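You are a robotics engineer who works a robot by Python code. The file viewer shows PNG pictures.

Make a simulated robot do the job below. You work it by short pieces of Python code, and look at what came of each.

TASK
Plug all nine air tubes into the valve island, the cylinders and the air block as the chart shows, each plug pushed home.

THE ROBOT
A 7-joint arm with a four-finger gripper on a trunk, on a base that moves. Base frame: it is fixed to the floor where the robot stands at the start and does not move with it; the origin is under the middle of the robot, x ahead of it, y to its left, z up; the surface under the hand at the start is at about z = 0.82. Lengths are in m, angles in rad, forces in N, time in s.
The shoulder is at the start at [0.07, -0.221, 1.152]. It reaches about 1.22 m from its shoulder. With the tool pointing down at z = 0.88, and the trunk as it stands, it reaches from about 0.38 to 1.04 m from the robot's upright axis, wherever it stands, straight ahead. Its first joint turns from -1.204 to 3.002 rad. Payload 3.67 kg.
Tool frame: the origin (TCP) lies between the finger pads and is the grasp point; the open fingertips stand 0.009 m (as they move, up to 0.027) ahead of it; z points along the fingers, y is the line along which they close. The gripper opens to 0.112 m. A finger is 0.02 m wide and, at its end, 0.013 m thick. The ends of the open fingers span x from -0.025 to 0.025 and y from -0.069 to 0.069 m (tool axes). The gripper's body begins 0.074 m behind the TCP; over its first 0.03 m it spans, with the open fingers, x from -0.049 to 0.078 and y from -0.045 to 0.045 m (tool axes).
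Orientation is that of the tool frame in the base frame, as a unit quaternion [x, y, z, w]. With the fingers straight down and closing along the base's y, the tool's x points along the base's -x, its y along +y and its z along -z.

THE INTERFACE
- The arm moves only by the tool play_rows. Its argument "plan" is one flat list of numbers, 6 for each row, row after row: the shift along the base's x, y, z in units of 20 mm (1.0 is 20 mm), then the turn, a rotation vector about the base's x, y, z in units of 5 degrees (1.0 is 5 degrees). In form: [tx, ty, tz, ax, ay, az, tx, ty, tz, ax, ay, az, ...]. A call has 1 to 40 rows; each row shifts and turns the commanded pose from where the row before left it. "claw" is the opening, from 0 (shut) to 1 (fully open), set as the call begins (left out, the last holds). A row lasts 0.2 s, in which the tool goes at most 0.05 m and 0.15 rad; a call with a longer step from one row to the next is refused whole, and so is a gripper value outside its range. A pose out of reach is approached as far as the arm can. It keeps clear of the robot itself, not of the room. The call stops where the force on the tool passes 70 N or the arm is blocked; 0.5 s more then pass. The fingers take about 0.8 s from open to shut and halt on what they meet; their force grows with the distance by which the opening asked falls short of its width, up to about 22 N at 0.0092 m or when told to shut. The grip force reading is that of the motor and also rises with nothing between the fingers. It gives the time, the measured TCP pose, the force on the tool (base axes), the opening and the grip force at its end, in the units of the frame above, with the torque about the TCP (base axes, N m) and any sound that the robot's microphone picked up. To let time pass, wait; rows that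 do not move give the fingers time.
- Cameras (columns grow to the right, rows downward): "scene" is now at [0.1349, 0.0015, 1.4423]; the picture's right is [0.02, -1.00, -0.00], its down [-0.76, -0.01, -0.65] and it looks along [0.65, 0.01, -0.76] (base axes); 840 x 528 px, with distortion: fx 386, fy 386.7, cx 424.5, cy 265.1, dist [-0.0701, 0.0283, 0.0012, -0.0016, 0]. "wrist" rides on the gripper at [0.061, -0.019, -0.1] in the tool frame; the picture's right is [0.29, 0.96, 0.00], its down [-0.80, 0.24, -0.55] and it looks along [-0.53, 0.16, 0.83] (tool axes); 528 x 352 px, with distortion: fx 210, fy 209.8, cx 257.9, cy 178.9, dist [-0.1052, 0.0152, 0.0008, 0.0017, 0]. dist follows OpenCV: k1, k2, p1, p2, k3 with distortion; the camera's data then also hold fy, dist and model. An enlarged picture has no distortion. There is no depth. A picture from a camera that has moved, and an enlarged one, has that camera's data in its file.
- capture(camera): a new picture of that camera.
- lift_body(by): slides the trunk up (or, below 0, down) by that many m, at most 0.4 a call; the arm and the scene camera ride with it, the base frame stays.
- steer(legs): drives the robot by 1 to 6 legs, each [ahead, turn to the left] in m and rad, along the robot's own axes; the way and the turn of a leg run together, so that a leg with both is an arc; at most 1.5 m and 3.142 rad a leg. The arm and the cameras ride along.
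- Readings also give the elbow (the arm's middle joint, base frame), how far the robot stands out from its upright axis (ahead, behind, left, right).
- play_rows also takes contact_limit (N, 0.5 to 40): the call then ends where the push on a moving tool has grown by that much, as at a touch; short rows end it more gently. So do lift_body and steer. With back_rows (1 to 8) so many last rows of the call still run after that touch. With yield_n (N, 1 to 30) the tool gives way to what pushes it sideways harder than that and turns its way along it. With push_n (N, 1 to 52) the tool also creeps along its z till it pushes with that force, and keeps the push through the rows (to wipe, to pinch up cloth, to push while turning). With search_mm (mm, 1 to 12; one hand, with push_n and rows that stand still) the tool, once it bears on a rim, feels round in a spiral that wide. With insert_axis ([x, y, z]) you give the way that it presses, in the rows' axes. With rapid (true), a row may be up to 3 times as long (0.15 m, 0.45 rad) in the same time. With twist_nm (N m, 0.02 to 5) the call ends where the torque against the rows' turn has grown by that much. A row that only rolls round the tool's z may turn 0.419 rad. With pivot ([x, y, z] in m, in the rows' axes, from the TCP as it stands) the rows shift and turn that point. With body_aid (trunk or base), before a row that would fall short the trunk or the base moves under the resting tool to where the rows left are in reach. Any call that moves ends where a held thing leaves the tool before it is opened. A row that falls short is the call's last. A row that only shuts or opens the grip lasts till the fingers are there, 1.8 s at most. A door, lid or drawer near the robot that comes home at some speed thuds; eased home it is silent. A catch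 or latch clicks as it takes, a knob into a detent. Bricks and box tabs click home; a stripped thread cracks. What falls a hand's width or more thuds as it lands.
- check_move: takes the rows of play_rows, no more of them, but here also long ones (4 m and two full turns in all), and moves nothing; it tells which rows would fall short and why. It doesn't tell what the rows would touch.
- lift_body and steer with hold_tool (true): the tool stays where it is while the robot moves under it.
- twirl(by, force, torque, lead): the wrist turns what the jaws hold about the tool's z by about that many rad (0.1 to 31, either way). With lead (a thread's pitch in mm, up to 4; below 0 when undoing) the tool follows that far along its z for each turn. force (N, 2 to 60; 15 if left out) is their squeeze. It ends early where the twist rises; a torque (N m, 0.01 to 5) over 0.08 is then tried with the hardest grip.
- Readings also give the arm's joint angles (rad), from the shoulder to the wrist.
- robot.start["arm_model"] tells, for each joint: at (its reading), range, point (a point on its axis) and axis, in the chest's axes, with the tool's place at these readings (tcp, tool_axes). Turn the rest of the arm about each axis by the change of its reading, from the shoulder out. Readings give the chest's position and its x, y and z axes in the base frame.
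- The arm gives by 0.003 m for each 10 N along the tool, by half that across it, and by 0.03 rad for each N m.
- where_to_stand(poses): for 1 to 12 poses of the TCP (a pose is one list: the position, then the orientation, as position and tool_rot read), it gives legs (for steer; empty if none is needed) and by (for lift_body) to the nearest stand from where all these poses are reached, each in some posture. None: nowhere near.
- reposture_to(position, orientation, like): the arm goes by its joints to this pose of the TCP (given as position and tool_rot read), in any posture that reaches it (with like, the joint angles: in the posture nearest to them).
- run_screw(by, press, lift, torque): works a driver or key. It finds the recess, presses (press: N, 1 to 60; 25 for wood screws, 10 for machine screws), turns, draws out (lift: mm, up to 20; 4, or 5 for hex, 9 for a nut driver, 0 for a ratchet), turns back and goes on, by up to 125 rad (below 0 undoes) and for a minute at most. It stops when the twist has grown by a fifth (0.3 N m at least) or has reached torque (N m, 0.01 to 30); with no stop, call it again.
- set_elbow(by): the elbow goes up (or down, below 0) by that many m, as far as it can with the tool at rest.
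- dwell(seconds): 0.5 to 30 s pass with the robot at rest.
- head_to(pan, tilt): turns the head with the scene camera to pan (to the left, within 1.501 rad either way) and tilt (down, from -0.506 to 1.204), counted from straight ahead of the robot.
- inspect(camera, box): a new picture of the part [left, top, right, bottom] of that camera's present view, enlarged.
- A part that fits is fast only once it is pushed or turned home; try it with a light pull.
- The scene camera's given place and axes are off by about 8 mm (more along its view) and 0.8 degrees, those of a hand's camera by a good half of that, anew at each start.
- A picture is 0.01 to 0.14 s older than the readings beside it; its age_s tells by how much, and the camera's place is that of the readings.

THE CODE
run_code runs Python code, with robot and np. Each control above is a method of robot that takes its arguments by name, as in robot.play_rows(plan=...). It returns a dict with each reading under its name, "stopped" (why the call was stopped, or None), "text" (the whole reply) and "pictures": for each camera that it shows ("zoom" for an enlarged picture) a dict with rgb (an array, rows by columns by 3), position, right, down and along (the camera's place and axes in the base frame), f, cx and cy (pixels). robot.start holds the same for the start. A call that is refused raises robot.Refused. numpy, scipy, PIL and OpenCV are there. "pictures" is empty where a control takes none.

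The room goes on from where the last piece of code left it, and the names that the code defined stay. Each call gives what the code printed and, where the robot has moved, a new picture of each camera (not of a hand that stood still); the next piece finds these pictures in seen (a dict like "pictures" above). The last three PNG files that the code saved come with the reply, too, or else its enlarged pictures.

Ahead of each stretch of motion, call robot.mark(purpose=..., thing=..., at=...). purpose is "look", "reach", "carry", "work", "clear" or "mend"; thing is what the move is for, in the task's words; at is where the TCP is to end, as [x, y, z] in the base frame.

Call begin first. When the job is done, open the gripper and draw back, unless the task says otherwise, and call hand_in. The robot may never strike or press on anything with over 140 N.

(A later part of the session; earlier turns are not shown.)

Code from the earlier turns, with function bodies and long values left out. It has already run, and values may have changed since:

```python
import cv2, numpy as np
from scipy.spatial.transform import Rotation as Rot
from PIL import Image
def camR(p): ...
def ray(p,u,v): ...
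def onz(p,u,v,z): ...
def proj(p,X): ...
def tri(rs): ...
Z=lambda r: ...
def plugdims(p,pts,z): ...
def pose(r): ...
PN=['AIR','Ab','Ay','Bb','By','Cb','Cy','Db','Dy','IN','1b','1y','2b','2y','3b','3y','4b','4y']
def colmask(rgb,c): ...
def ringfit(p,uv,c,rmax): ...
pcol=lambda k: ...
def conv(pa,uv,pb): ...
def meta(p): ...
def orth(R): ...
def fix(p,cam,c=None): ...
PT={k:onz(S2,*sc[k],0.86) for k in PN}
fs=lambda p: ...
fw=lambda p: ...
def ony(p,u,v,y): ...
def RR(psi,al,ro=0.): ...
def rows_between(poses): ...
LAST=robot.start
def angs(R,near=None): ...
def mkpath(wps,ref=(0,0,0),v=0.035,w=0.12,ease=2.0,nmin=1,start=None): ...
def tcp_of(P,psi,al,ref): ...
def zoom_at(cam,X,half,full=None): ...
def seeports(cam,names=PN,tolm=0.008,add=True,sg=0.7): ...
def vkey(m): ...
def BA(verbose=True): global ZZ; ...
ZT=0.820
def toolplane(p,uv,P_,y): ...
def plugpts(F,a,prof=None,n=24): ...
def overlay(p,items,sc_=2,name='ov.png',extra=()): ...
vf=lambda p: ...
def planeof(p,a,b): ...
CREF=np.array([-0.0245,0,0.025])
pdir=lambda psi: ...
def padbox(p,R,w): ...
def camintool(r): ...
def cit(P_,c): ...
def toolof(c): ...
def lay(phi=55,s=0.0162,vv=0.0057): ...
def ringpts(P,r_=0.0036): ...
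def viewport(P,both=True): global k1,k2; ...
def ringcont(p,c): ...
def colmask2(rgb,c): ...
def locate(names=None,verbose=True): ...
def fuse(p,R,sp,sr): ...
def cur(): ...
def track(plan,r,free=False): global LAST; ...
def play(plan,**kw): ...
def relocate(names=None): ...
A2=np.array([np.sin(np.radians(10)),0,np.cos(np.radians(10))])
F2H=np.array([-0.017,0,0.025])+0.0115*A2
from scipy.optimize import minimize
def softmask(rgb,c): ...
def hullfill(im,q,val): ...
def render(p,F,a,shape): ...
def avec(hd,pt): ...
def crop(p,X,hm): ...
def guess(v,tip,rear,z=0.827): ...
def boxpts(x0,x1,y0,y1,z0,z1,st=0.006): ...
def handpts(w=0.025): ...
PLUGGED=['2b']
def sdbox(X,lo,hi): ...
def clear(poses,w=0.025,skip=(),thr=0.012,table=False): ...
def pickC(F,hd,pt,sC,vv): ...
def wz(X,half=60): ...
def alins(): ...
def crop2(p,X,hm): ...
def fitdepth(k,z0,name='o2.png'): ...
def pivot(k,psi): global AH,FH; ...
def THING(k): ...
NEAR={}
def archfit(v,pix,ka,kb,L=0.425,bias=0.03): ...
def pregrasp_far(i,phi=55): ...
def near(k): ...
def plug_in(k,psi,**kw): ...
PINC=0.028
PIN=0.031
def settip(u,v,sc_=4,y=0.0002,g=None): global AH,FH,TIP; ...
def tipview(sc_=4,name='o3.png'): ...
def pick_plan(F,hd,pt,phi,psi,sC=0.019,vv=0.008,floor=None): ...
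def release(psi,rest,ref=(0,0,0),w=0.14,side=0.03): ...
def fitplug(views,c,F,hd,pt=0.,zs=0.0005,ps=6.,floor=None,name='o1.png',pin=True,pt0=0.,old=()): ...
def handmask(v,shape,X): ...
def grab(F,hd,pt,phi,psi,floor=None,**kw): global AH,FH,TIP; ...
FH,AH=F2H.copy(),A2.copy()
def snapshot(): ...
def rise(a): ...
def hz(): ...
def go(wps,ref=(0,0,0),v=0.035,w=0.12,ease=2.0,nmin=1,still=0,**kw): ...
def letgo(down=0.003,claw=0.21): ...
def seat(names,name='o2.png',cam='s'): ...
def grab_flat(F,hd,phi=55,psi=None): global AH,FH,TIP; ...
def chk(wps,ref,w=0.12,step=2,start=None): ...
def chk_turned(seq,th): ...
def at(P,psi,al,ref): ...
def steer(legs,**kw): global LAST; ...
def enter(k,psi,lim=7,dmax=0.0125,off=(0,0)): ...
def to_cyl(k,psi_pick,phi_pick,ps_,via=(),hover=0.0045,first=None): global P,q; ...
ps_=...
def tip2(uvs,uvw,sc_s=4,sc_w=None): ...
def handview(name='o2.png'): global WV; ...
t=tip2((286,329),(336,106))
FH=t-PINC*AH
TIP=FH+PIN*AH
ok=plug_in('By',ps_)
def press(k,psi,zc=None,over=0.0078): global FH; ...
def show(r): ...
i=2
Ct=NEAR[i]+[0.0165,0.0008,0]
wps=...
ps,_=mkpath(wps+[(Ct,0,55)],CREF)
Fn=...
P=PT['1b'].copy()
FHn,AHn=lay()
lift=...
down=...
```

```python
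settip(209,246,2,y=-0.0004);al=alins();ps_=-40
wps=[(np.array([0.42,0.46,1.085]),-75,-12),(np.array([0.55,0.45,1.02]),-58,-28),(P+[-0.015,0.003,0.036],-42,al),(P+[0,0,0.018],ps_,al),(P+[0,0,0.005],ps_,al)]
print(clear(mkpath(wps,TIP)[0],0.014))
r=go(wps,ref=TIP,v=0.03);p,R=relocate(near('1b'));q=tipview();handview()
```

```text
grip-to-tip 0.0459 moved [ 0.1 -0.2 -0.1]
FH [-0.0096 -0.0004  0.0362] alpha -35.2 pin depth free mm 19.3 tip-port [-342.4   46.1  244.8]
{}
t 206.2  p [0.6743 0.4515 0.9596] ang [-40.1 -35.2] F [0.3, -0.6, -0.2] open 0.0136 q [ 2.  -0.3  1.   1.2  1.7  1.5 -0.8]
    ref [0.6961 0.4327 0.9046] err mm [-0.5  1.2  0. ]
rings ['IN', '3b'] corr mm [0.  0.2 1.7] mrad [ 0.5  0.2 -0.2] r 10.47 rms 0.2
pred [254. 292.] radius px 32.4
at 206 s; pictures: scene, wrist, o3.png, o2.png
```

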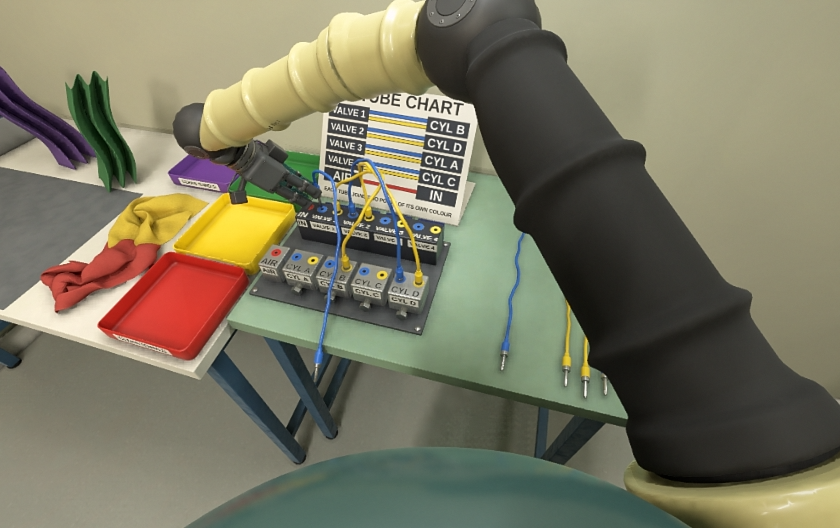

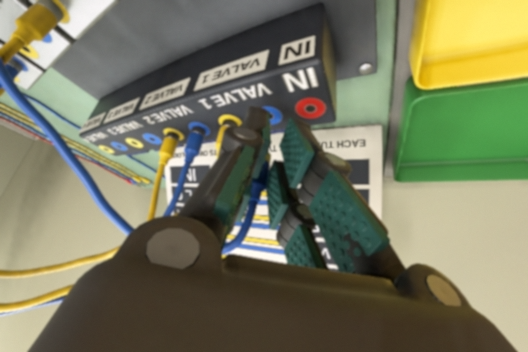

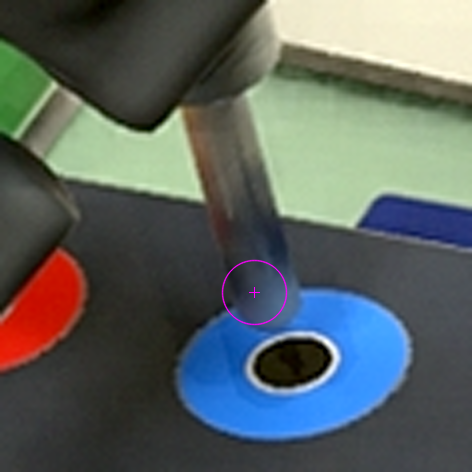

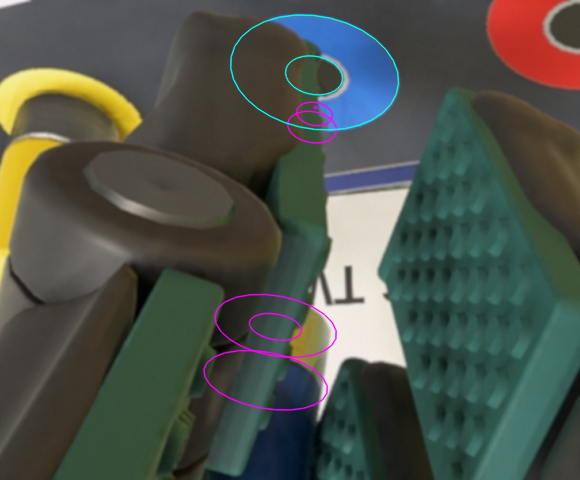

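```python
settip(267,298,y=-0.0015)
ok=plug_in('1b',ps_);print(ok)
k2=fs(zoom_at('s',np.array([0.39,0.33,0.80]),70));Image.fromarray(k2['rgb']).save('o1.png')
```

```text
grip-to-tip 0.0463 moved [-0.4 -1.1  0.7]
FH [-0.0097 -0.0015  0.0366] alpha -34.3 pin depth free mm 20.1 tip-port [-0.9  0.2  5.5]
t 207.5  p [0.6754 0.4511 0.9432] ang [-40.  -34.4] F [1.1, 0.3, 1.0] open 0.0136 q [ 2.  -0.3  1.   1.2  1.7  1.5 -0.8]
rings ['IN', '3b'] corr mm [-0.1  0.1  0.8] mrad [-1.3  0.3  2.5] r 10.54 rms 0.23
tip vs port [ -0.6   0.  -10.6]
t 209.1  p [0.6804 0.445  0.9518] ang [-40. -10.] F [-0.9, -0.8, 0.0] open 0.0176 q [ 1.9 -0.1  1.2  1.3  1.9  1.4 -0.9]
    ref [0.6965 0.4315 0.9356] err mm [-0.1 -0.1 -0.4]
plug collar above port mm 22.5 score -0.67 expected 19.4
t 210.3  p [0.6804 0.445  0.9515] ang [-40. -10.] F [-0.52, -0.3, 0.04] open 0.0144 q [ 1.9 -0.1  1.2  1.3  1.9  1.4 -0.9]
t 212.7  p [0.6802 0.4454 0.9295] ang [-40.  -10.2] F [-1.03, 3.3, 15.32] open 0.0144 q [ 1.9 -0.1  1.2  1.3  1.8  1.4 -0.9] heard: snap
    ref [0.6965 0.4318 0.8999] err mm [-0.2  0.2  8.1]
t 213.5  p [0.6806 0.4457 0.9299] ang [-40.  -10.1] F [-1.72, 3.11, -0.11] open 0.0144 q [ 1.9 -0.1  1.2  1.3  1.9  1.4 -0.9]
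t 214.2  p [0.6802 0.4455 0.9307] ang [-40.   -9.9] F [-1.63, 2.72, -2.91] open 0.0144 q [ 1.9 -0.1  1.2  1.3  1.9  1.4 -0.9]
push N 15.32 pull N -2.91 collar mm 0.3 1.5
t 215.1  p [0.6811 0.446  0.933 ] ang [-40.   -9.8] F [0.37, 0.95, -0.76] open 0.0228 q [ 1.9 -0.1  1.2  1.3  1.9  1.4 -0.9]
rings ['Bb', '3b'] corr mm [0.4 0.  0.8] mrad [-1.3 -1.4 -0.2] r 10.32 rms 0.21
plug collar above port mm 1.5 score -0.58 expected 0.0
True
at 215 s; pictures: scene, wrist, o2.png, o1.png
```

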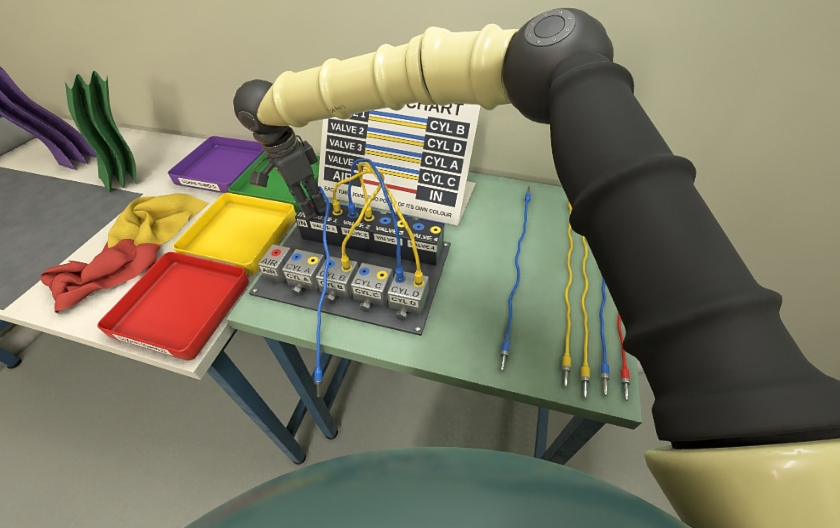

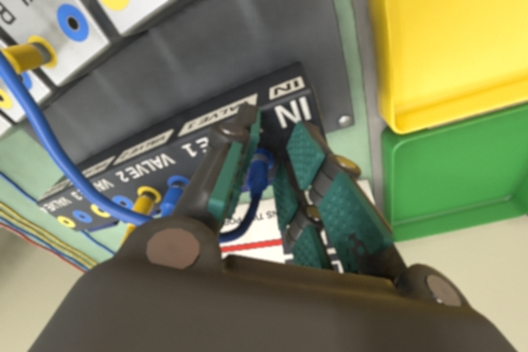

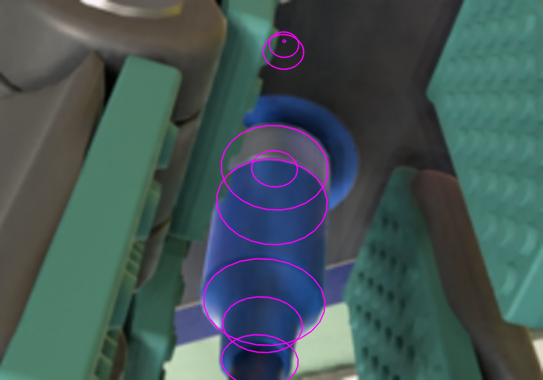

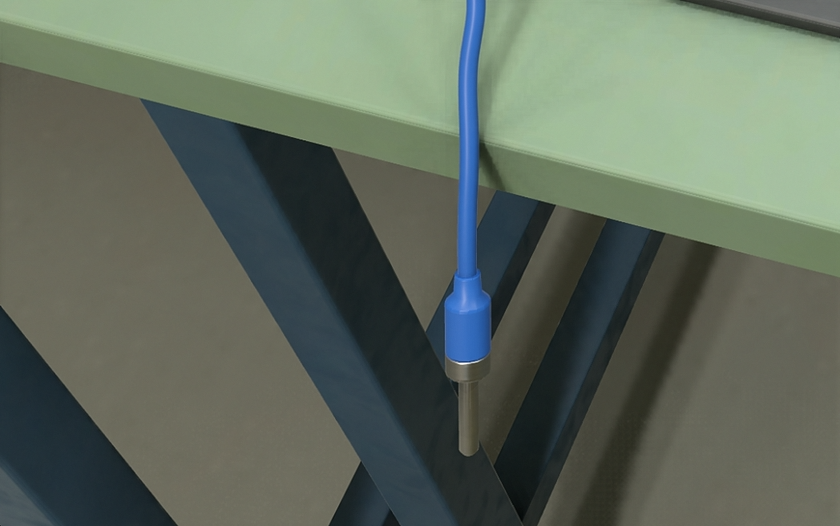

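```python
def hangguess(v,edge,rear,tip):
    E=onz(v,*edge,0.823);best=None
    for t in np.arange(0.5,0.95,0.001):
        o,d=ray(v,*rear);A_=o+d*t;dirn=(A_-E)/np.linalg.norm(A_-E);o,d2=ray(v,*tip)
        for sg in(1,-1):
            b=d2@(A_-o);disc=b*b-(np.linalg.norm(A_-o)**2-0.062**2)
            if disc<0: continue
            T=o+d2*(b+sg*np.sqrt(disc));a=(T-A_)/0.062;e=np.linalg.norm(a-dirn)
            if a[2]<-0.2 and (best is None or e<best[0]): best=(e,A_+0.034*a,a)
    _,F,a=best;hd,pt=np.degrees(np.arctan2(a[1],a[0])),np.degrees(np.arcsin(-a[2]));print('edge',E,'guess',F,round(hd),round(pt),round(best[0],2));return F,hd,pt
Fg,hd,pt=hangguess(k2,(467,137),(467,277),(468,447))
psi=(hd+360)%360-180;phi=20
wps=release(ps_,[(np.array([0.56,0.44,1.0]),-15,0),(Fg+[0.035,0.012,0.085],psi,phi)],CREF)
ps,_=mkpath(wps,CREF);print(clear(ps[2:],thr=0.025))
if chk(wps,CREF):
    robot.mark(purpose='reach',thing='second plug of blue tube from valve 1',at=tcp_of(pick_plan(Fg,hd,pt,phi,psi,floor=0)[0],psi,phi,CREF))
    r=go(wps,ref=CREF)
    k1=wz(Fg);k2=fs(zoom_at('s',Fg,70));Fn,hd,pt=fitplug([k2,k1],'b',Fg,hd,pt,ps=30,zs=1,pt0=pt,pin=False)
```

```text
edge [0.4231 0.3278 0.823 ] guess [0.3766 0.3213 0.7541] -172 56 0.01
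{('finger', '1b'): (0.0088, 0)}
16 rows; every row is in reach
t 218.7  p [0.3986 0.3302 0.8705] ang [ 8.6 20.1] F [-0.6, 0.0, -0.8] open 0.0231 q [ 1.7  0.1  1.3  1.9  1.9  1.2 -1.4]
    ref [0.4128 0.3324 0.8387] err mm [ 1.2 -0.9 -0.4]
plug F [0.376  0.3242 0.75  ] heading -163.6 pitch 44.0 cost -456
at 219 s; pictures: scene, wrist, o1.png
```

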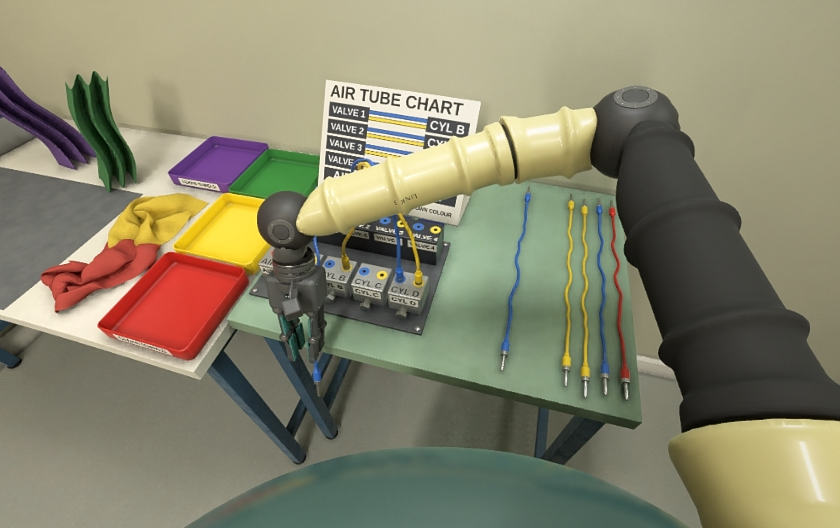

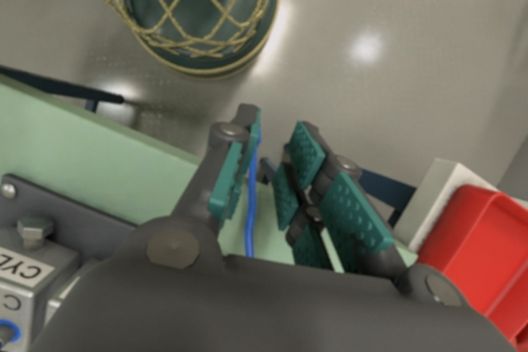

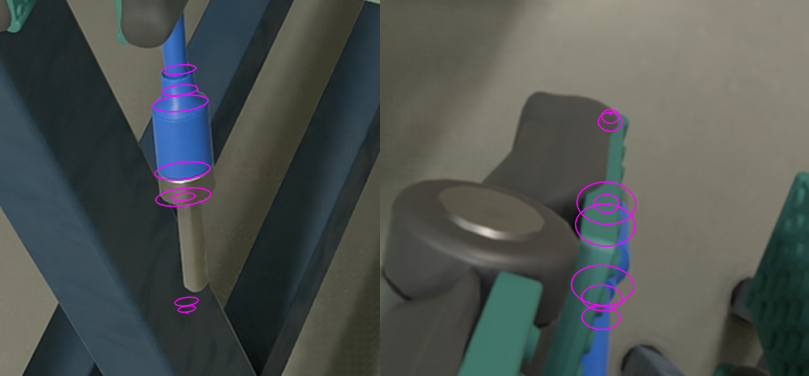

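```python
def softmask(rgb,c):
    f=cv2.GaussianBlur(rgb.astype(np.float32),(0,0),0.7)+8;R_,G_,B_=f[...,0],f[...,1],f[...,2];S=R_+G_+B_
    if c=='b': v=np.minimum(((B_-np.maximum(R_,G_))/S-0.075)/0.05,(B_-np.maximum(R_,G_)-19)/10)
    elif c=='y': v=((np.minimum(R_,G_*1.2)-B_)/S-0.17)/0.08
    elif c=='r': v=((R_-np.maximum(G_,B_))/S-0.16)/0.12
    else: v=((G_-(R_+B_)/2)/S-0.035)/0.02
    return np.clip(v+0.5,0,1)
Fn,hd,pt=fitplug([k2,k1],'b',Fg,-172,56,ps=8,zs=1,pt0=56,pin=False)
ims=[]
for v in (k2,k1):
    v=crop(v,Fn,0.05);vis=handmask(v,v['rgb'].shape[:2],Fn);im=np.dstack([softmask(v['rgb'],'b'),0*vis,1-vis]);im=cv2.resize((im*255).astype(np.uint8),None,fx=200/im.shape[0],fy=200/im.shape[0]);ims.append(im[:198])
Image.fromarray(np.concatenate(ims,1)).save('o2.png')
```

```text
plug F [0.3757 0.3231 0.7514] heading -161.5 pitch 43.1 cost -435
at 219 s; pictures: o1.png, o2.png
```

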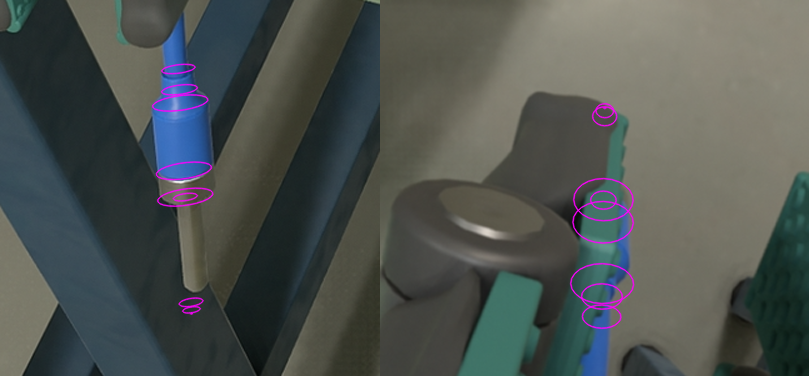

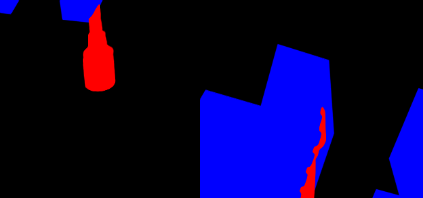

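```python
def fitplug(views,c,F,hd,pt=0.,zs=0.0005,ps=6.,floor=None,name='o1.png',pin=True,pt0=0.,tipray=None,hd0=None):
    global FV
    floor=ZT if floor is None else floor
    vs=[crop(v,F,0.05) for v in views];obs=[(softmask(v['rgb'],c),softmask(v['rgb'],'g'),handmask(v,v['rgb'].shape[:2],F-0.012*avec(hd,pt))) for i,v in enumerate(vs)]
    def un(x): a=avec(x[3],x[4]);return x[:3]/1000+0.012*a,a
    def cost(x):
        F_,a=un(x);e=0
        for v,(oc,og,vis) in zip(vs,obs):
            mc,mm=render(v,F_,a,oc.shape);k=(((F_-v['position'])@v['along'])/v['f']*1000)**2
            e+=k*(vis*mc*(1-2*oc)).sum()+k*(vis*mm*oc).sum()
            if pin: e+=k*0.5*(vis*mm*(2*og-1)).sum()
        if tipray is not None: e+=20*(np.linalg.norm(np.cross(F_+PINC*a-tipray[0],tipray[1]))*1000)**2
        if hd0 is not None: e+=((x[3]-hd0)/2)**2
        low=min(F_[2]-0.007*np.hypot(*a[:2]),F_[2]-0.025*a[2]-0.007*np.hypot(*a[:2]),F_[2]+PINC*a[2]-0.003 if (F_+PINC*a)[0]>0.422 else 9)
        return e+((low-floor)/zs)**2+((x[4]-pt0)/ps)**2
    x=np.r_[(F-0.012*avec(hd,pt))*1000,hd,pt]
    for st in(1.,0.5,0.25):
        s=minimize(cost,x,method='Nelder-Mead',options=dict(initial_simplex=x+np.r_[np.zeros((1,5)),np.diag([3,3,2,8,4])*st],xatol=0.05,fatol=0.05,maxfev=400));x=s.x
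    F_,a=un(x);print('plug F',F_,'heading',round(x[3],1),'pitch',round(x[4],1),'cost',round(s.fun))
    ims=[];FV=[]
    for v in vs:
        sc_=380/v['rgb'].shape[0];overlay(v,[(F_,a)],sc_=sc_,name=name);ims.append(np.array(Image.open(name))[:376]);FV.append((v,sc_))
    Image.fromarray(np.concatenate(ims,1)).save(name)
    return F_,x[3],x[4]
def fray(i,u,v): return ray(FV[i][0],(u+.5)/FV[i][1]-.5,(v+.5)/FV[i][1]-.5)
v=crop(k2,Fg,0.05);FV=[(v,380/v['rgb'].shape[0])];tr=fray(0,194,280)
Fn,hd,pt=fitplug([k2,k1],'b',Fg,-172,56,ps=8,zs=1,pt0=56,pin=False,tipray=tr)
```

```text
plug F [0.3807 0.3269 0.7438] heading -165.4 pitch 56.7 cost -433
at 219 s; pictures: o1.png
```

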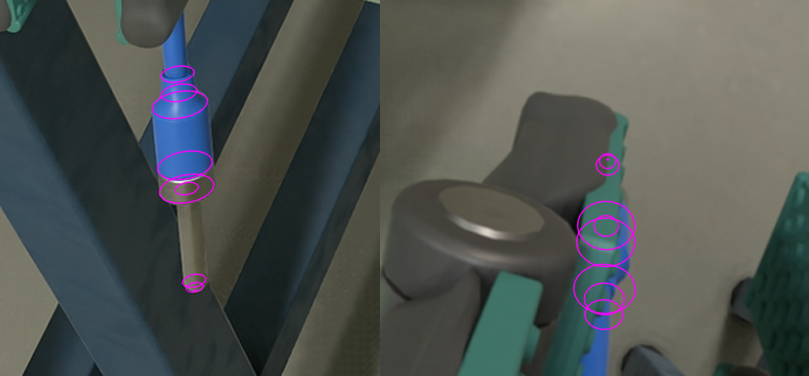

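```python
Fn=Fn+[-0.002,-0.0015,0.004];psi=13;phi=16
Ct,vv_,_,_=pick_plan(Fn,hd,pt,phi,psi,floor=0);print(clear([at(Ct,psi,phi,CREF)],thr=0.03,table=True))
r=go([(Ct+0.02*vv_+[0,0,0.035],psi,phi),(Ct+0.016*vv_+[0,0,0.006],psi,phi)],ref=CREF,v=0.025)
k1=wz(Fn);k2=fs(zoom_at('s',Fn,70));Fn,hd,pt=fitplug([k2,k1],'b',Fn,hd,pt,ps=4,zs=1,pt0=56,pin=False,tipray=tr)
```

```text
{('finger', 'table'): (0.0069, 0), ('link', 'table'): (-0.0005, 0)}
t 220.4  p [0.3654 0.323  0.8044] ang [12.8 15.9] F [-0.5, -0.2, 1.0] open 0.0231 q [ 1.6  0.1  1.2  1.9  1.8  1.2 -1.4]
    ref [0.3816 0.3268 0.7736] err mm [-0.6  0.2 -0.5]
plug F [0.3794 0.3247 0.7469] heading -168.7 pitch 58.4 cost -373
at 220 s; pictures: scene, wrist, o1.png
```

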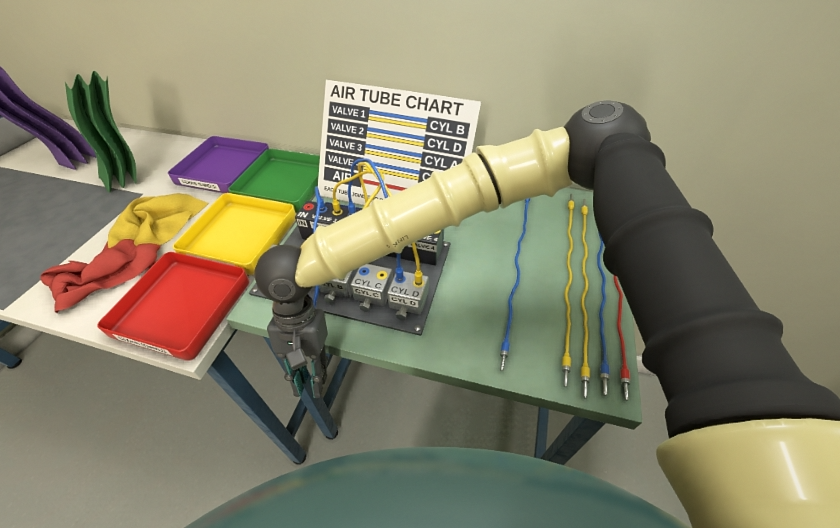

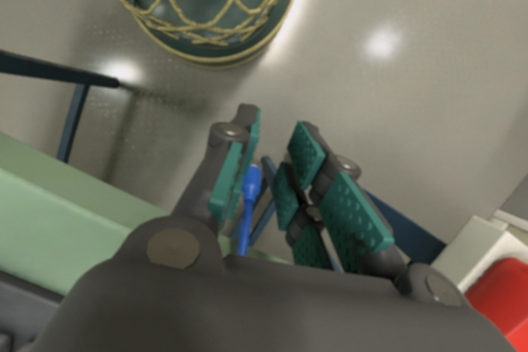

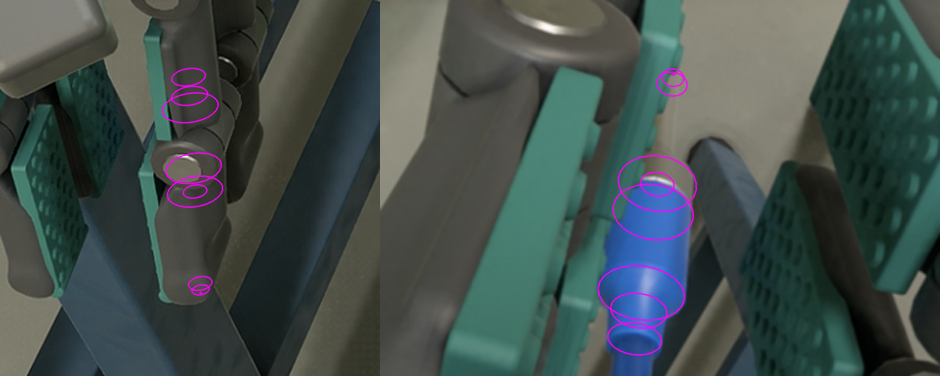

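```python
def grab(F,hd,pt,phi,psi,col,floor=None,**kw):
    global FH,AH,TIP
    Ct,v2,F2,a2=pick_plan(F,hd,pt,phi,psi,floor=floor,**kw)
    r=go([(Ct+0.008*v2,psi,phi),(Ct,psi,phi)],ref=CREF,v=0.008,ease=1,contact_limit=3)
    # has the plug been nudged along its axis?
    k1=wz(F);v=crop(k1,F,0.05);oc=softmask(v['rgb'],col);vis=handmask(v,oc.shape,F-0.012*avec(hd,pt));a=avec(hd,pt);side=np.cross(a,[0,0,1.]);side/=np.linalg.norm(side);res=[]
    for d_ in np.arange(-0.012,0.0161,0.001):
        for s_ in np.arange(-0.004,0.0041,0.001):
            mc,mm=render(v,F+d_*a+s_*side,a,oc.shape);res.append(((vis*mc*(1-2*oc)).sum()+2*(vis*mm*oc).sum(),d_,s_))
    _,d_,s_=min(res);print('plug shift along, across mm',round(d_*1000),round(s_*1000))
    overlay(v,[(F+d_*a+s_*side,a)],sc_=300/v['rgb'].shape[0],name='o1.png')
    if abs(d_)>0.0035: print('MOVED');return False
    F2=F2+d_*a2;p,R=cur();FH=R.T@(F2-p);AH=R.T@a2;FH[1]=-0.0002;AH[1]=0;AH/=np.linalg.norm(AH);TIP=FH+PIN*AH;print('FH',FH,'alpha',alins())
    r=play([0.]*6,claw=0.0);return 0.012<r['opening']<0.015
phi=10;psi=12
Ct,vv_,_,_=pick_plan(Fn,hd,pt,phi,psi,floor=0,sC=0.0195,vv=0.0075);cl=clear([at(Ct,psi,phi,CREF)],thr=0.03,table=True);print(cl)
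if min(v_[0] for v_ in cl.values())>0.005 and grab(Fn,hd,pt,phi,psi,'b',floor=0,sC=0.0195,vv=0.0075):
    ps_=-20;p,R=cur();T0=p+R@TIP
    to_cyl('Bb',psi,phi+7,ps_,via=[(np.array([0.365,0.33,0.83]),6,2),(np.array([0.43,0.345,0.895]),-8,-12)],first=[-0.004,0,0.04],hover=0.007)
```

```text
{('finger', 'table'): (0.0114, 0), ('link', 'table'): (0.0054, 0)}
t 221.8  p [0.3754 0.3237 0.7885] ang [12. 10.] F [0.3, 0.1, 0.5] open 0.0231 q [ 1.7  0.   1.2  2.   1.7  1.1 -1.3]
    ref [0.3948 0.3278 0.7597] err mm [-0.8 -0.2  0.1]
plug shift along, across mm 0 -1
FH [-0.0112 -0.0002  0.0403] alpha -21.67799798673075
t 222.4  p [0.3751 0.3236 0.7885] ang [12. 10.] F [0.2, 0.06, -0.16] open 0.0145 q [ 1.7  0.   1.2  2.   1.7  1.1 -1.3]
alpha -21.67799798673075 {}
14 rows; every row is in reach
t 225.5  p [0.5433 0.365  0.9505] ang [-19.9 -21.7] F [-0.6, -0.1, 0.0] open 0.0145 q [ 2.  -0.   1.2  1.8  1.7  1.4 -0.8]
    ref [0.5669 0.3561 0.8862] err mm [ 0.2 -1.8 -0.2]
rings ['Ay', 'Ab', 'Cb', 'AIR', 'Cy'] corr mm [-0.2  1.2  1.1] mrad [0.1 0.1 1.2] r 10.43 rms 0.13
pred [280. 317.] radius px 36.3
at 225 s; pictures: scene, wrist, o1.png, o3.png, o2.png
```

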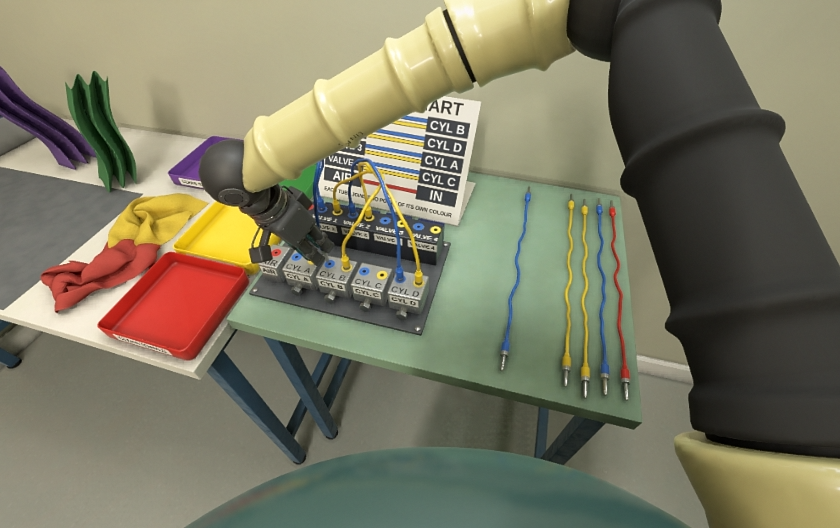

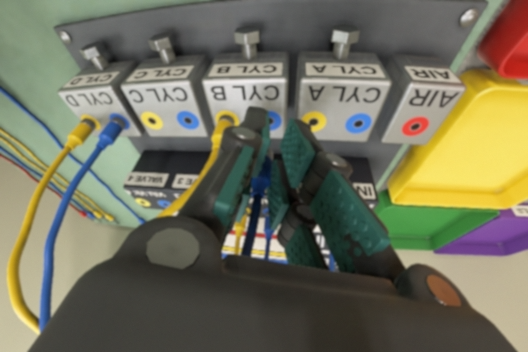

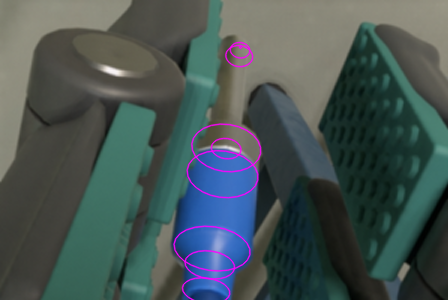

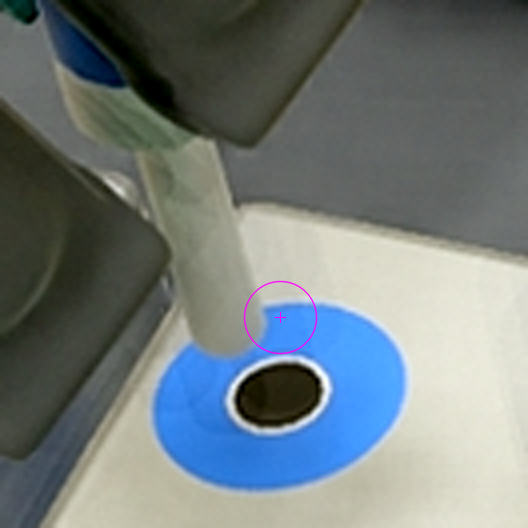

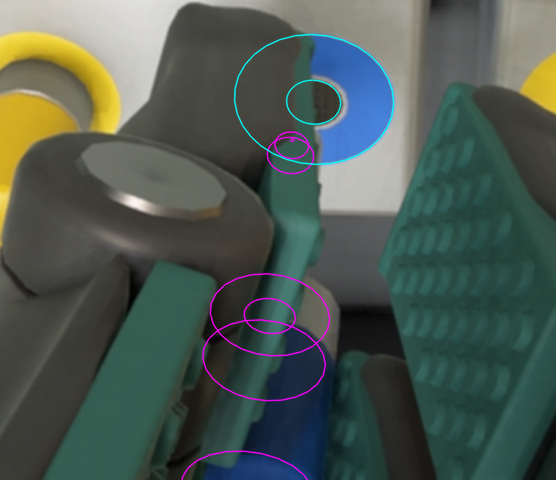

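```python
settip(227,321,y=0.0009)
ok=plug_in('Bb',ps_);print(ok)
```

```text
grip-to-tip 0.0435 moved [ 3.1  1.1 -4.1]
FH [-0.0107  0.0009  0.0373] alpha -27.5 pin depth free mm 24.4 tip-port [-3.8  0.4 10.1]
t 227.4  p [0.5415 0.3664 0.9262] ang [-20.  -27.6] F [2.6, 1.4, 2.5] open 0.0145 q [ 2.  -0.1  1.1  1.8  1.6  1.4 -0.7]
rings ['Ab', 'Cb', 'AIR', 'Cy'] corr mm [0.8 0.4 0.5] mrad [-0.8 -0.2  1.3] r 10.41 rms 0.13
tip vs port [  0.9   0.9 -11.6]
t 228.6  p [0.5468 0.3652 0.9304] ang [-19.9 -10. ] F [-0.3, 0.1, 0.8] open 0.0173 q [ 1.9  0.   1.2  1.8  1.7  1.3 -0.9]
    ref [0.5666 0.358  0.9142] err mm [-0.   0.1 -0.6]
plug collar above port mm 24.5 score -0.6 expected 18.4
DEPTH UNSURE
False
at 229 s; pictures: scene, wrist, o2.png
```

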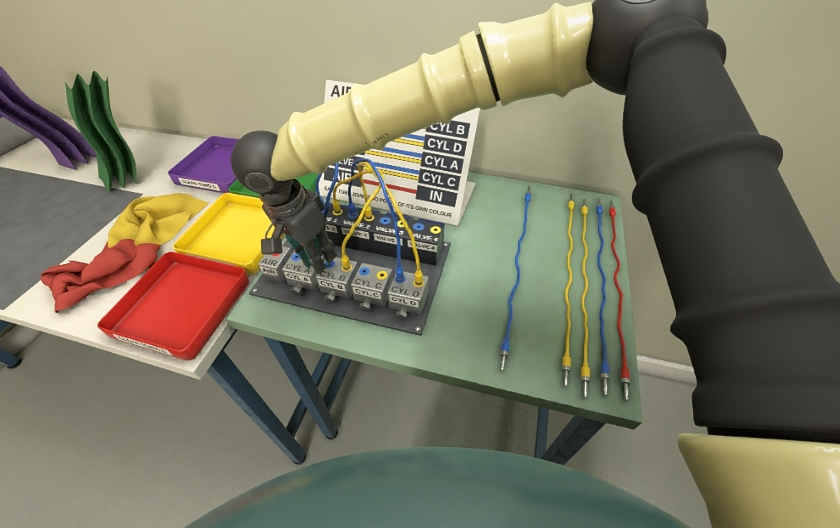

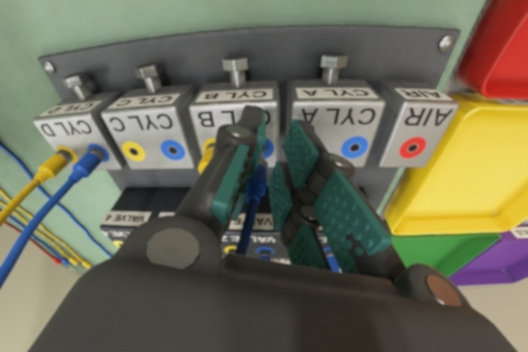

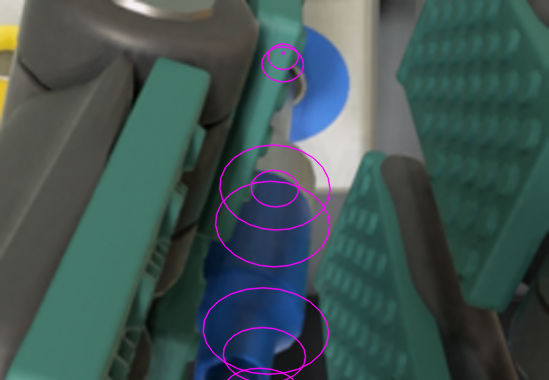

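```python
v=crop2(fs(zoom_at('s',P+[0,0,0.03],70)),P+[0,0,0.03],0.04);overlay(v,[(P+[0,0,0.0215],(0,0,-1.))],sc_=2.5,name='o1.png')
```

```text
at 232 s; pictures: o1.png
```

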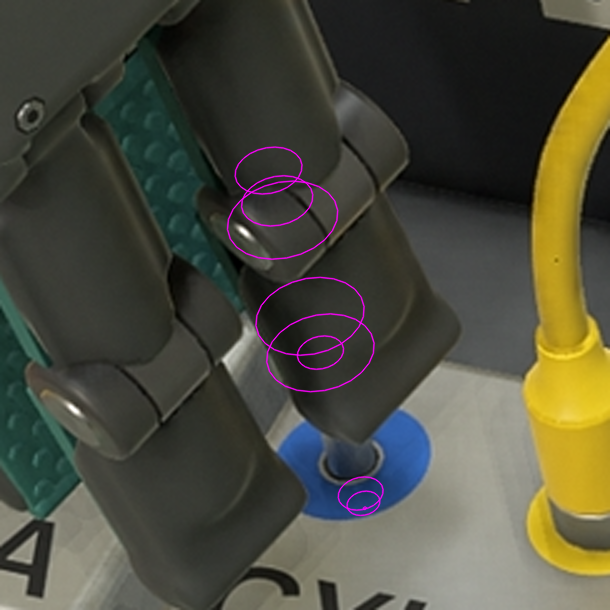

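```python
z,sc=fitdepth('Bb',0.021,name='o1.png')
if z<0.026:
    ok=press('Bb',ps_,0.0212);print(ok)
```

```text
plug collar above port mm 24.0 score -0.63 expected 21.0
t 235.3  p [0.5468 0.3652 0.9299] ang [-19.9 -10. ] F [-0.38, -0.13, 0.01] open 0.0137 q [ 1.9  0.   1.2  1.8  1.7  1.3 -0.9]
t 237.4  p [0.5471 0.3658 0.9073] ang [-20.1 -10.2] F [2.33, -2.06, 17.33] open 0.0137 q [ 1.9  0.   1.2  1.8  1.7  1.3 -0.9] heard: snap
    ref [0.567  0.3586 0.8776] err mm [0.3 0.7 6. ]
t 238.3  p [0.5472 0.3669 0.9085] ang [-20.1 -10.1] F [3.06, 1.74, -1.9] open 0.0137 q [ 1.9  0.   1.2  1.8  1.7  1.3 -0.9]
push N 17.33 pull N -1.9 collar mm -1.8 -0.7
t 240.3  p [0.5456 0.3661 0.9116] ang [-20. -10.] F [-0.29, 0.07, 0.28] open 0.0236 q [ 1.9  0.   1.2  1.8  1.7  1.3 -0.9]
rings ['Ab', 'Cb', 'AIR', 'Cy'] corr mm [0.8 0.6 1.3] mrad [ 0.3 -0.1 -0.1] r 10.43 rms 0.14
plug collar above port mm 1.5 score -0.92 expected 0.0
True
at 240 s; pictures: scene, wrist, o1.png, o2.png
```

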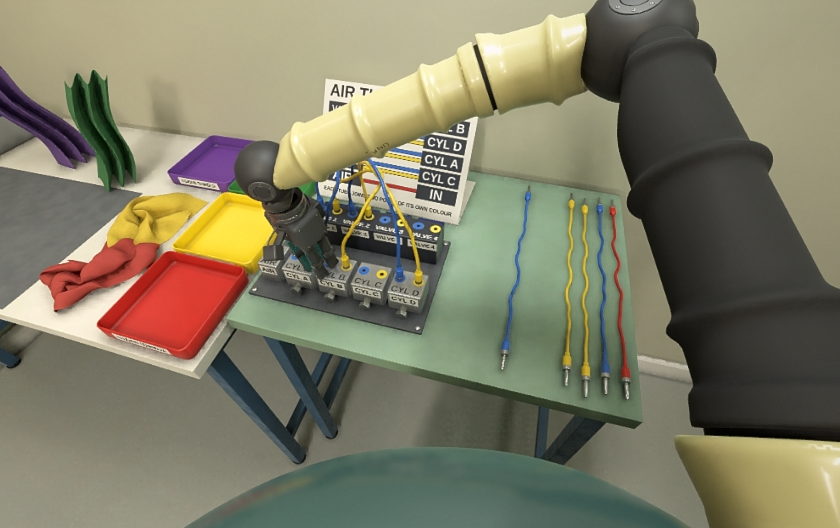

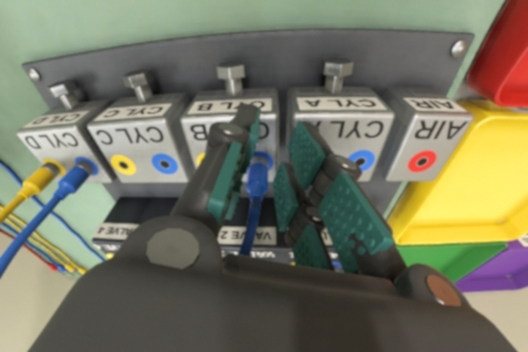

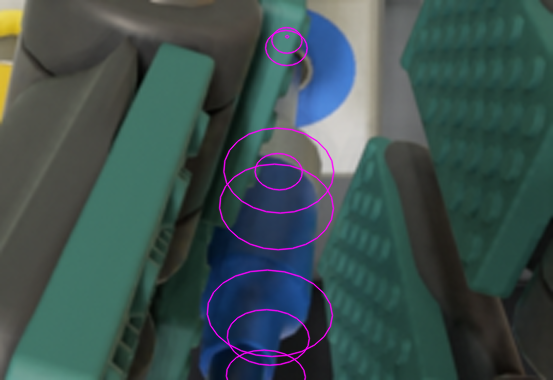

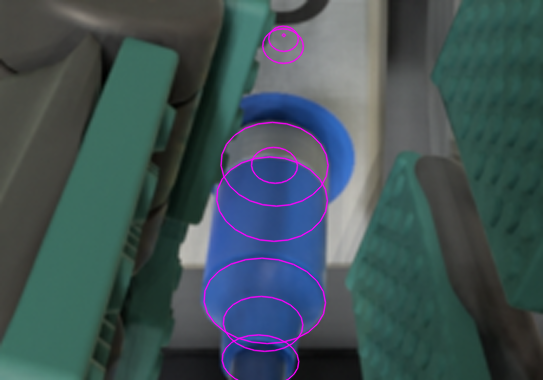

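```python
def enter(k,psi,lim=7,dmax=0.018,off=(0,0)):
    P=PT[k]+[off[0],off[1],0];al=alins();free=(TIP-np.array([0.0245,0,0.0265]))@AH;dep=min(free-0.001,dmax)
    robot.mark(purpose='work',thing=THING(k),at=tcp_of(P,psi,-10,F2H))
    p,R=cur();h=(p+R@TIP-P)[2];R1=RR(psi,al);h1=max(min(h,0.0025),0.0012);n=int(np.ceil((h1+dep)/0.004))
    a=(P+[0,0,h1]-R1@TIP,R1);ps=[(p,R)]
    if np.linalg.norm((p+R@TIP-P)[:2])>0.003 or Rot.from_matrix(R1@R.T).magnitude()>0.05: ps=mkpath([(P+[0,0,h1],psi,al)],TIP,v=0.005,w=0.06,ease=1)[0]
    ps+=[a]+[(P+[0,0,h1-(h1+dep)*(j/n)**1.25]-R1@TIP,R1) for j in range(1,n+1)]
    r=play(rows_between(ps),contact_limit=lim)
    p,R=relocate(near(k));e=p+R@TIP-PT[k];print('tip vs port',np.round(e*1000,1))
    if 0.006<-e[2]<min(dep-0.003,0.0125):
        r=play([0,0,(-dep-e[2])/2/0.02,0,0,0]*2,contact_limit=13);p,R=relocate(near(k));e=p+R@TIP-PT[k];print('tip vs port',np.round(e*1000,1))
    return -e[2]
def pivot(k,psi):
    global FH,AH
    P=PT[k];p,R=cur();zF=(p+R@FH)[2]+0.0005
    r=go([(np.r_[P[:2],zF+0.017],psi,-10)],ref=F2H-0.017*A2,w=0.11,ease=1,claw=0.155)
    FH,AH=F2H.copy(),A2.copy();return fitdepth(k,zF-P[2])
def plug_in(k,psi,**kw):
    d=enter(k,psi,**kw)
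    if d<0.007: print('NOT ENTERED');return False
    zc,sc=pivot(k,psi);p,R=cur();ex=(p+R@FH-PT[k])[2]
    if sc>-0.4 or abs(zc-ex)>0.0035: print('DEPTH UNSURE');return False
    return press(k,psi,zc)
i=8;Ct=NEAR[i]+[0.0165,-0.0008,0];Ct[2]=ZT
wps=release(ps_,[(np.array([0.455,0.27,0.98]),-12,4),(np.array([0.46,0.0,0.97]),0,28),(np.array([0.48,-0.185,0.91]),0,50),(Ct+[0.005,0,0.024],0,55)],CREF)
ps,_=mkpath(wps+[(Ct,0,55)],CREF);print(clear(ps[2:],thr=0.03))
if chk(wps+[(Ct,0,55)],CREF):
    robot.mark(purpose='reach',thing='near plug of red tube',at=tcp_of(Ct,0,55,CREF))
    r=go(wps,ref=CREF)
    k1=wz(NEAR[i]);Fn,hd,pt=fitplug([k1],'r',NEAR[i],180,0,ps=1,zs=0.0003,pin=False);print((Fn-NEAR[i])*1000)
    seat(['1b','Bb'])
```

```text
{('finger', 'By'): (0.0196, 0), ('finger', 'Bb'): (0.0093, 0), ('link', 'table'): (0.0234, 23)}
26 rows; every row is in reach
t 246.1  p [ 0.513  -0.2237  0.878 ] ang [ 0.2 54.9] F [0.8, 0.6, -0.2] open 0.0236 q [ 1.6  1.2  1.2  2.   2.3  1.8 -2.1]
    ref [ 0.5067 -0.2239  0.8435] err mm [-0.6 -0.4 -0.5]
plug F [ 0.4854 -0.2221  0.8268] heading 179.9 pitch 0.1 cost -378
[-0.3098  0.52   -0.0367]
{'1b': np.float64(1.25), 'Bb': np.float64(2.0)}
at 246 s; pictures: scene, wrist, o1.png, o2.png
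```

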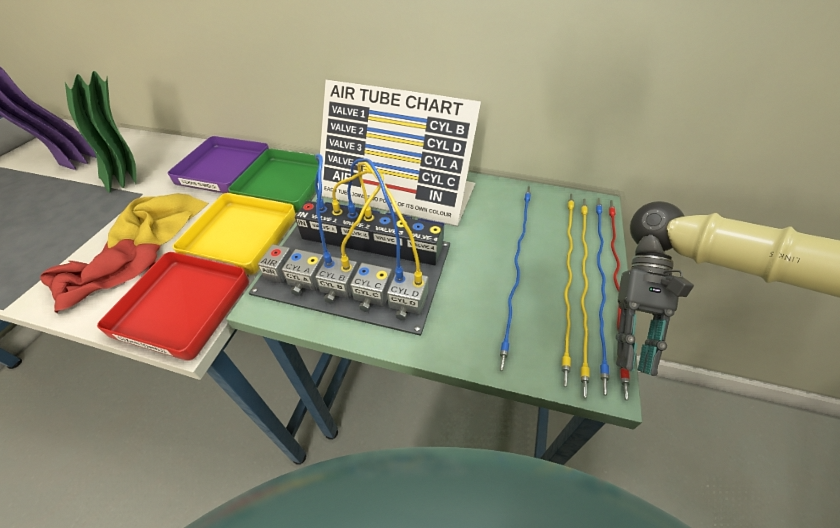

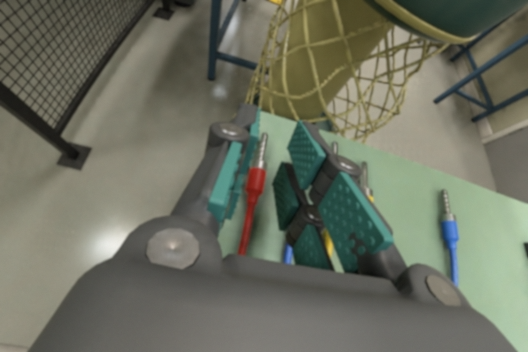

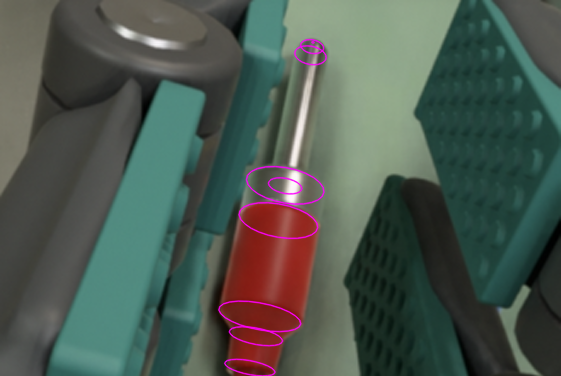

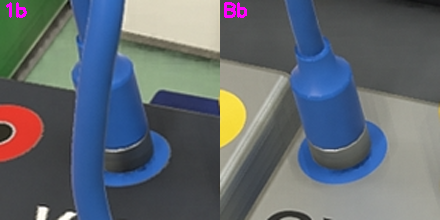

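```python
w0=fw(seen['wrist']);print('fence feet',onz(w0,73,155,0),onz(w0,163,15,0),'elbow',LAST['elbow'],LAST['stands out'])
P=PT['IN'].copy();FHn,AHn=lay()
lift=[(Fn+[0,-0.001,0.04],0,55),(np.array([0.50,-0.226,1.02]),0,52),(np.array([0.535,-0.224,1.21]),-3,44),(np.array([0.545,-0.20,1.36]),-15,36),(np.array([0.46,0.06,1.37]),-50,28),(np.array([0.375,0.42,1.34]),-80,20),(np.array([0.355,0.495,1.17]),-85,0)]
down=[(np.array([0.42,0.495,1.11]),-72,-12),(np.array([0.55,0.485,1.05]),-52,-28),(P+[-0.012,0.003,0.065],-36,-35),(P+[0,0,0.047],-34,-35),(P+[0,0,0.015],-34,-35)]
ok=chk(lift+down,FHn,start=(Fn-RR(0,55)@FHn,RR(0,55)))
```

```text
fence feet [ 0.2686 -0.9685  0.    ] [-0.8673 -0.958   0.    ] elbow [0.4446, -0.6064, 1.1464] [0.688, 0.28, 0.3, 0.786]
56 rows; every row is in reach
at 246 s; pictures: scene, wrist
```

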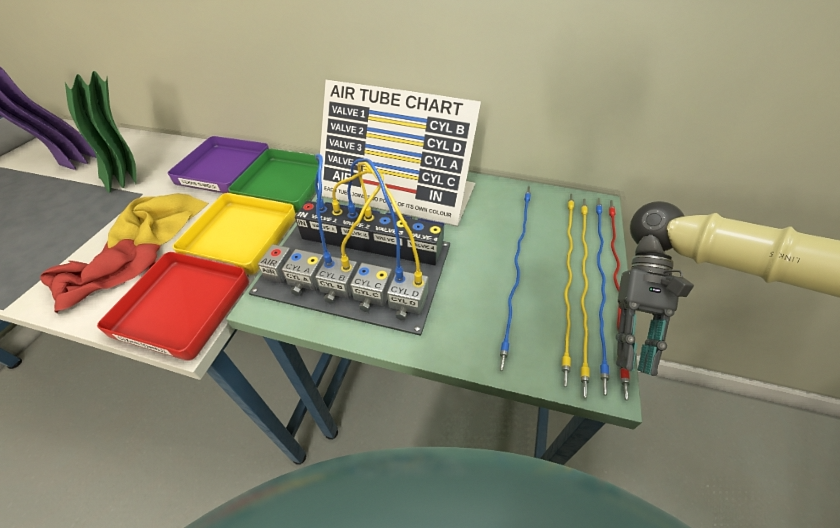

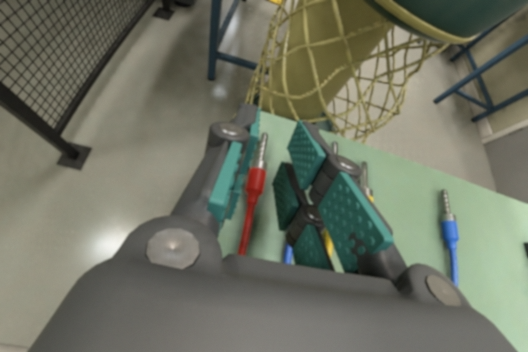

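```python
if ok and grab_flat(Fn+[0,-0.0008,0],180):
    ps_=-34
    robot.mark(purpose='carry',thing=THING('IN'),at=tcp_of(P+[0,0,0.005],ps_,-35,TIP))
    r=go(lift,ref=FH,v=0.03,ease=3);q=tipview(2)
```

```text
t 248.1 stopped in row 7: the force on the tool changed by p [ 0.5103 -0.223   0.8555] ang [-0.2 55. ] F [-0.7, -0.8, 3.8] open 0.0236 q [ 1.6  1.2  1.2  2.   2.2  1.8 -2.1]
    ref [ 0.5039 -0.223   0.8211] err mm [ 1.1 -0.1  4.3]
C [ 0.5039 -0.223   0.8211] FH [-0.0093 -0.0002  0.0368]
t 249.0  p [ 0.51   -0.2229  0.856 ] ang [-0.2 55.1] F [-0.08, 0.31, 1.53] open 0.0135 q [ 1.6  1.2  1.2  2.   2.2  1.8 -2.1]
t 261.3  p [0.3542 0.5049 1.2066] ang [-85.1   0.1] F [0.5, 0.1, -0.6] open 0.0135 q [ 2.4 -0.2  1.4  1.5  2.4  1.3  0.1]
    ref [0.3548 0.4957 1.1698] err mm [-0.2  0.7 -0.2]
pred [212. 240.] radius px 28.5
at 262 s; pictures: scene, wrist, o3.png
```

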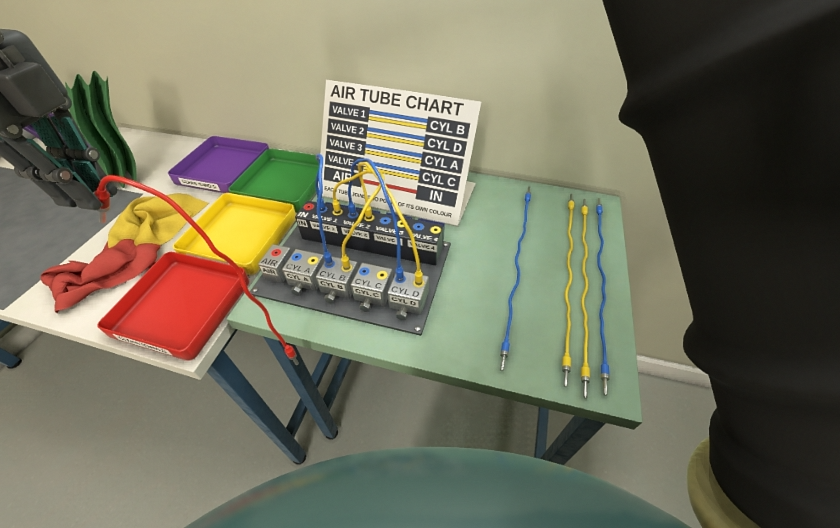

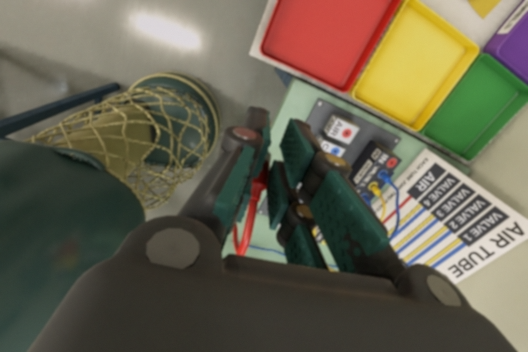

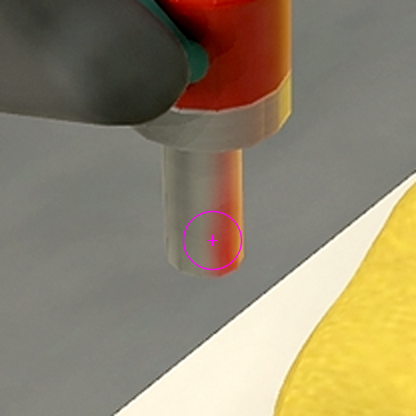

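```python
settip(206,239,2,y=-0.0004);al=alins()
wps=[(np.array([0.42,0.497,1.085]),-72,-12),(np.array([0.55,0.49,1.02]),-52,-28),(P+[-0.015,0.005,0.036],-36,al),(P+[0,0,0.018],ps_,al),(P+[0,0,0.005],ps_,al)]
print(clear(mkpath(wps,TIP)[0],0.014))
def near(k):
    return [n for n in PN if n!=k and np.linalg.norm(PT[n]-PT[k])<0.17 and (n not in PLUGGED or sum(1 for m in PN if m not in PLUGGED and m!=k and np.linalg.norm(PT[m]-PT[k])<0.1)<2)]
r=go(wps,ref=TIP,v=0.03);p,R=relocate(near('IN')+['IN']);q=tipview();handview()
```

```text
grip-to-tip 0.0459 moved [ 0.3 -0.2 -0.3]
FH [-0.0092 -0.0004  0.0367] alpha -35.5 pin depth free mm 19.7 tip-port [-343.6   48.6  245.1]
{}
t 268.2  p [0.6723 0.4796 0.9626] ang [-33.9 -35.6] F [0.0, -0.1, -0.8] open 0.013 q [ 1.9 -0.3  1.   1.2  1.7  1.5 -0.9]
    ref [0.696  0.4631 0.9071] err mm [-0.7 -2.   2.5]
rings ['IN', '1b', '1y', '2b', '2y'] corr mm [-0.2  0.9  2.7] mrad [0.8 2.  2. ] r 10.51 rms 0.27
pred [252. 284.] radius px 32.1
at 268 s; pictures: scene, wrist, o3.png, o2.png
```

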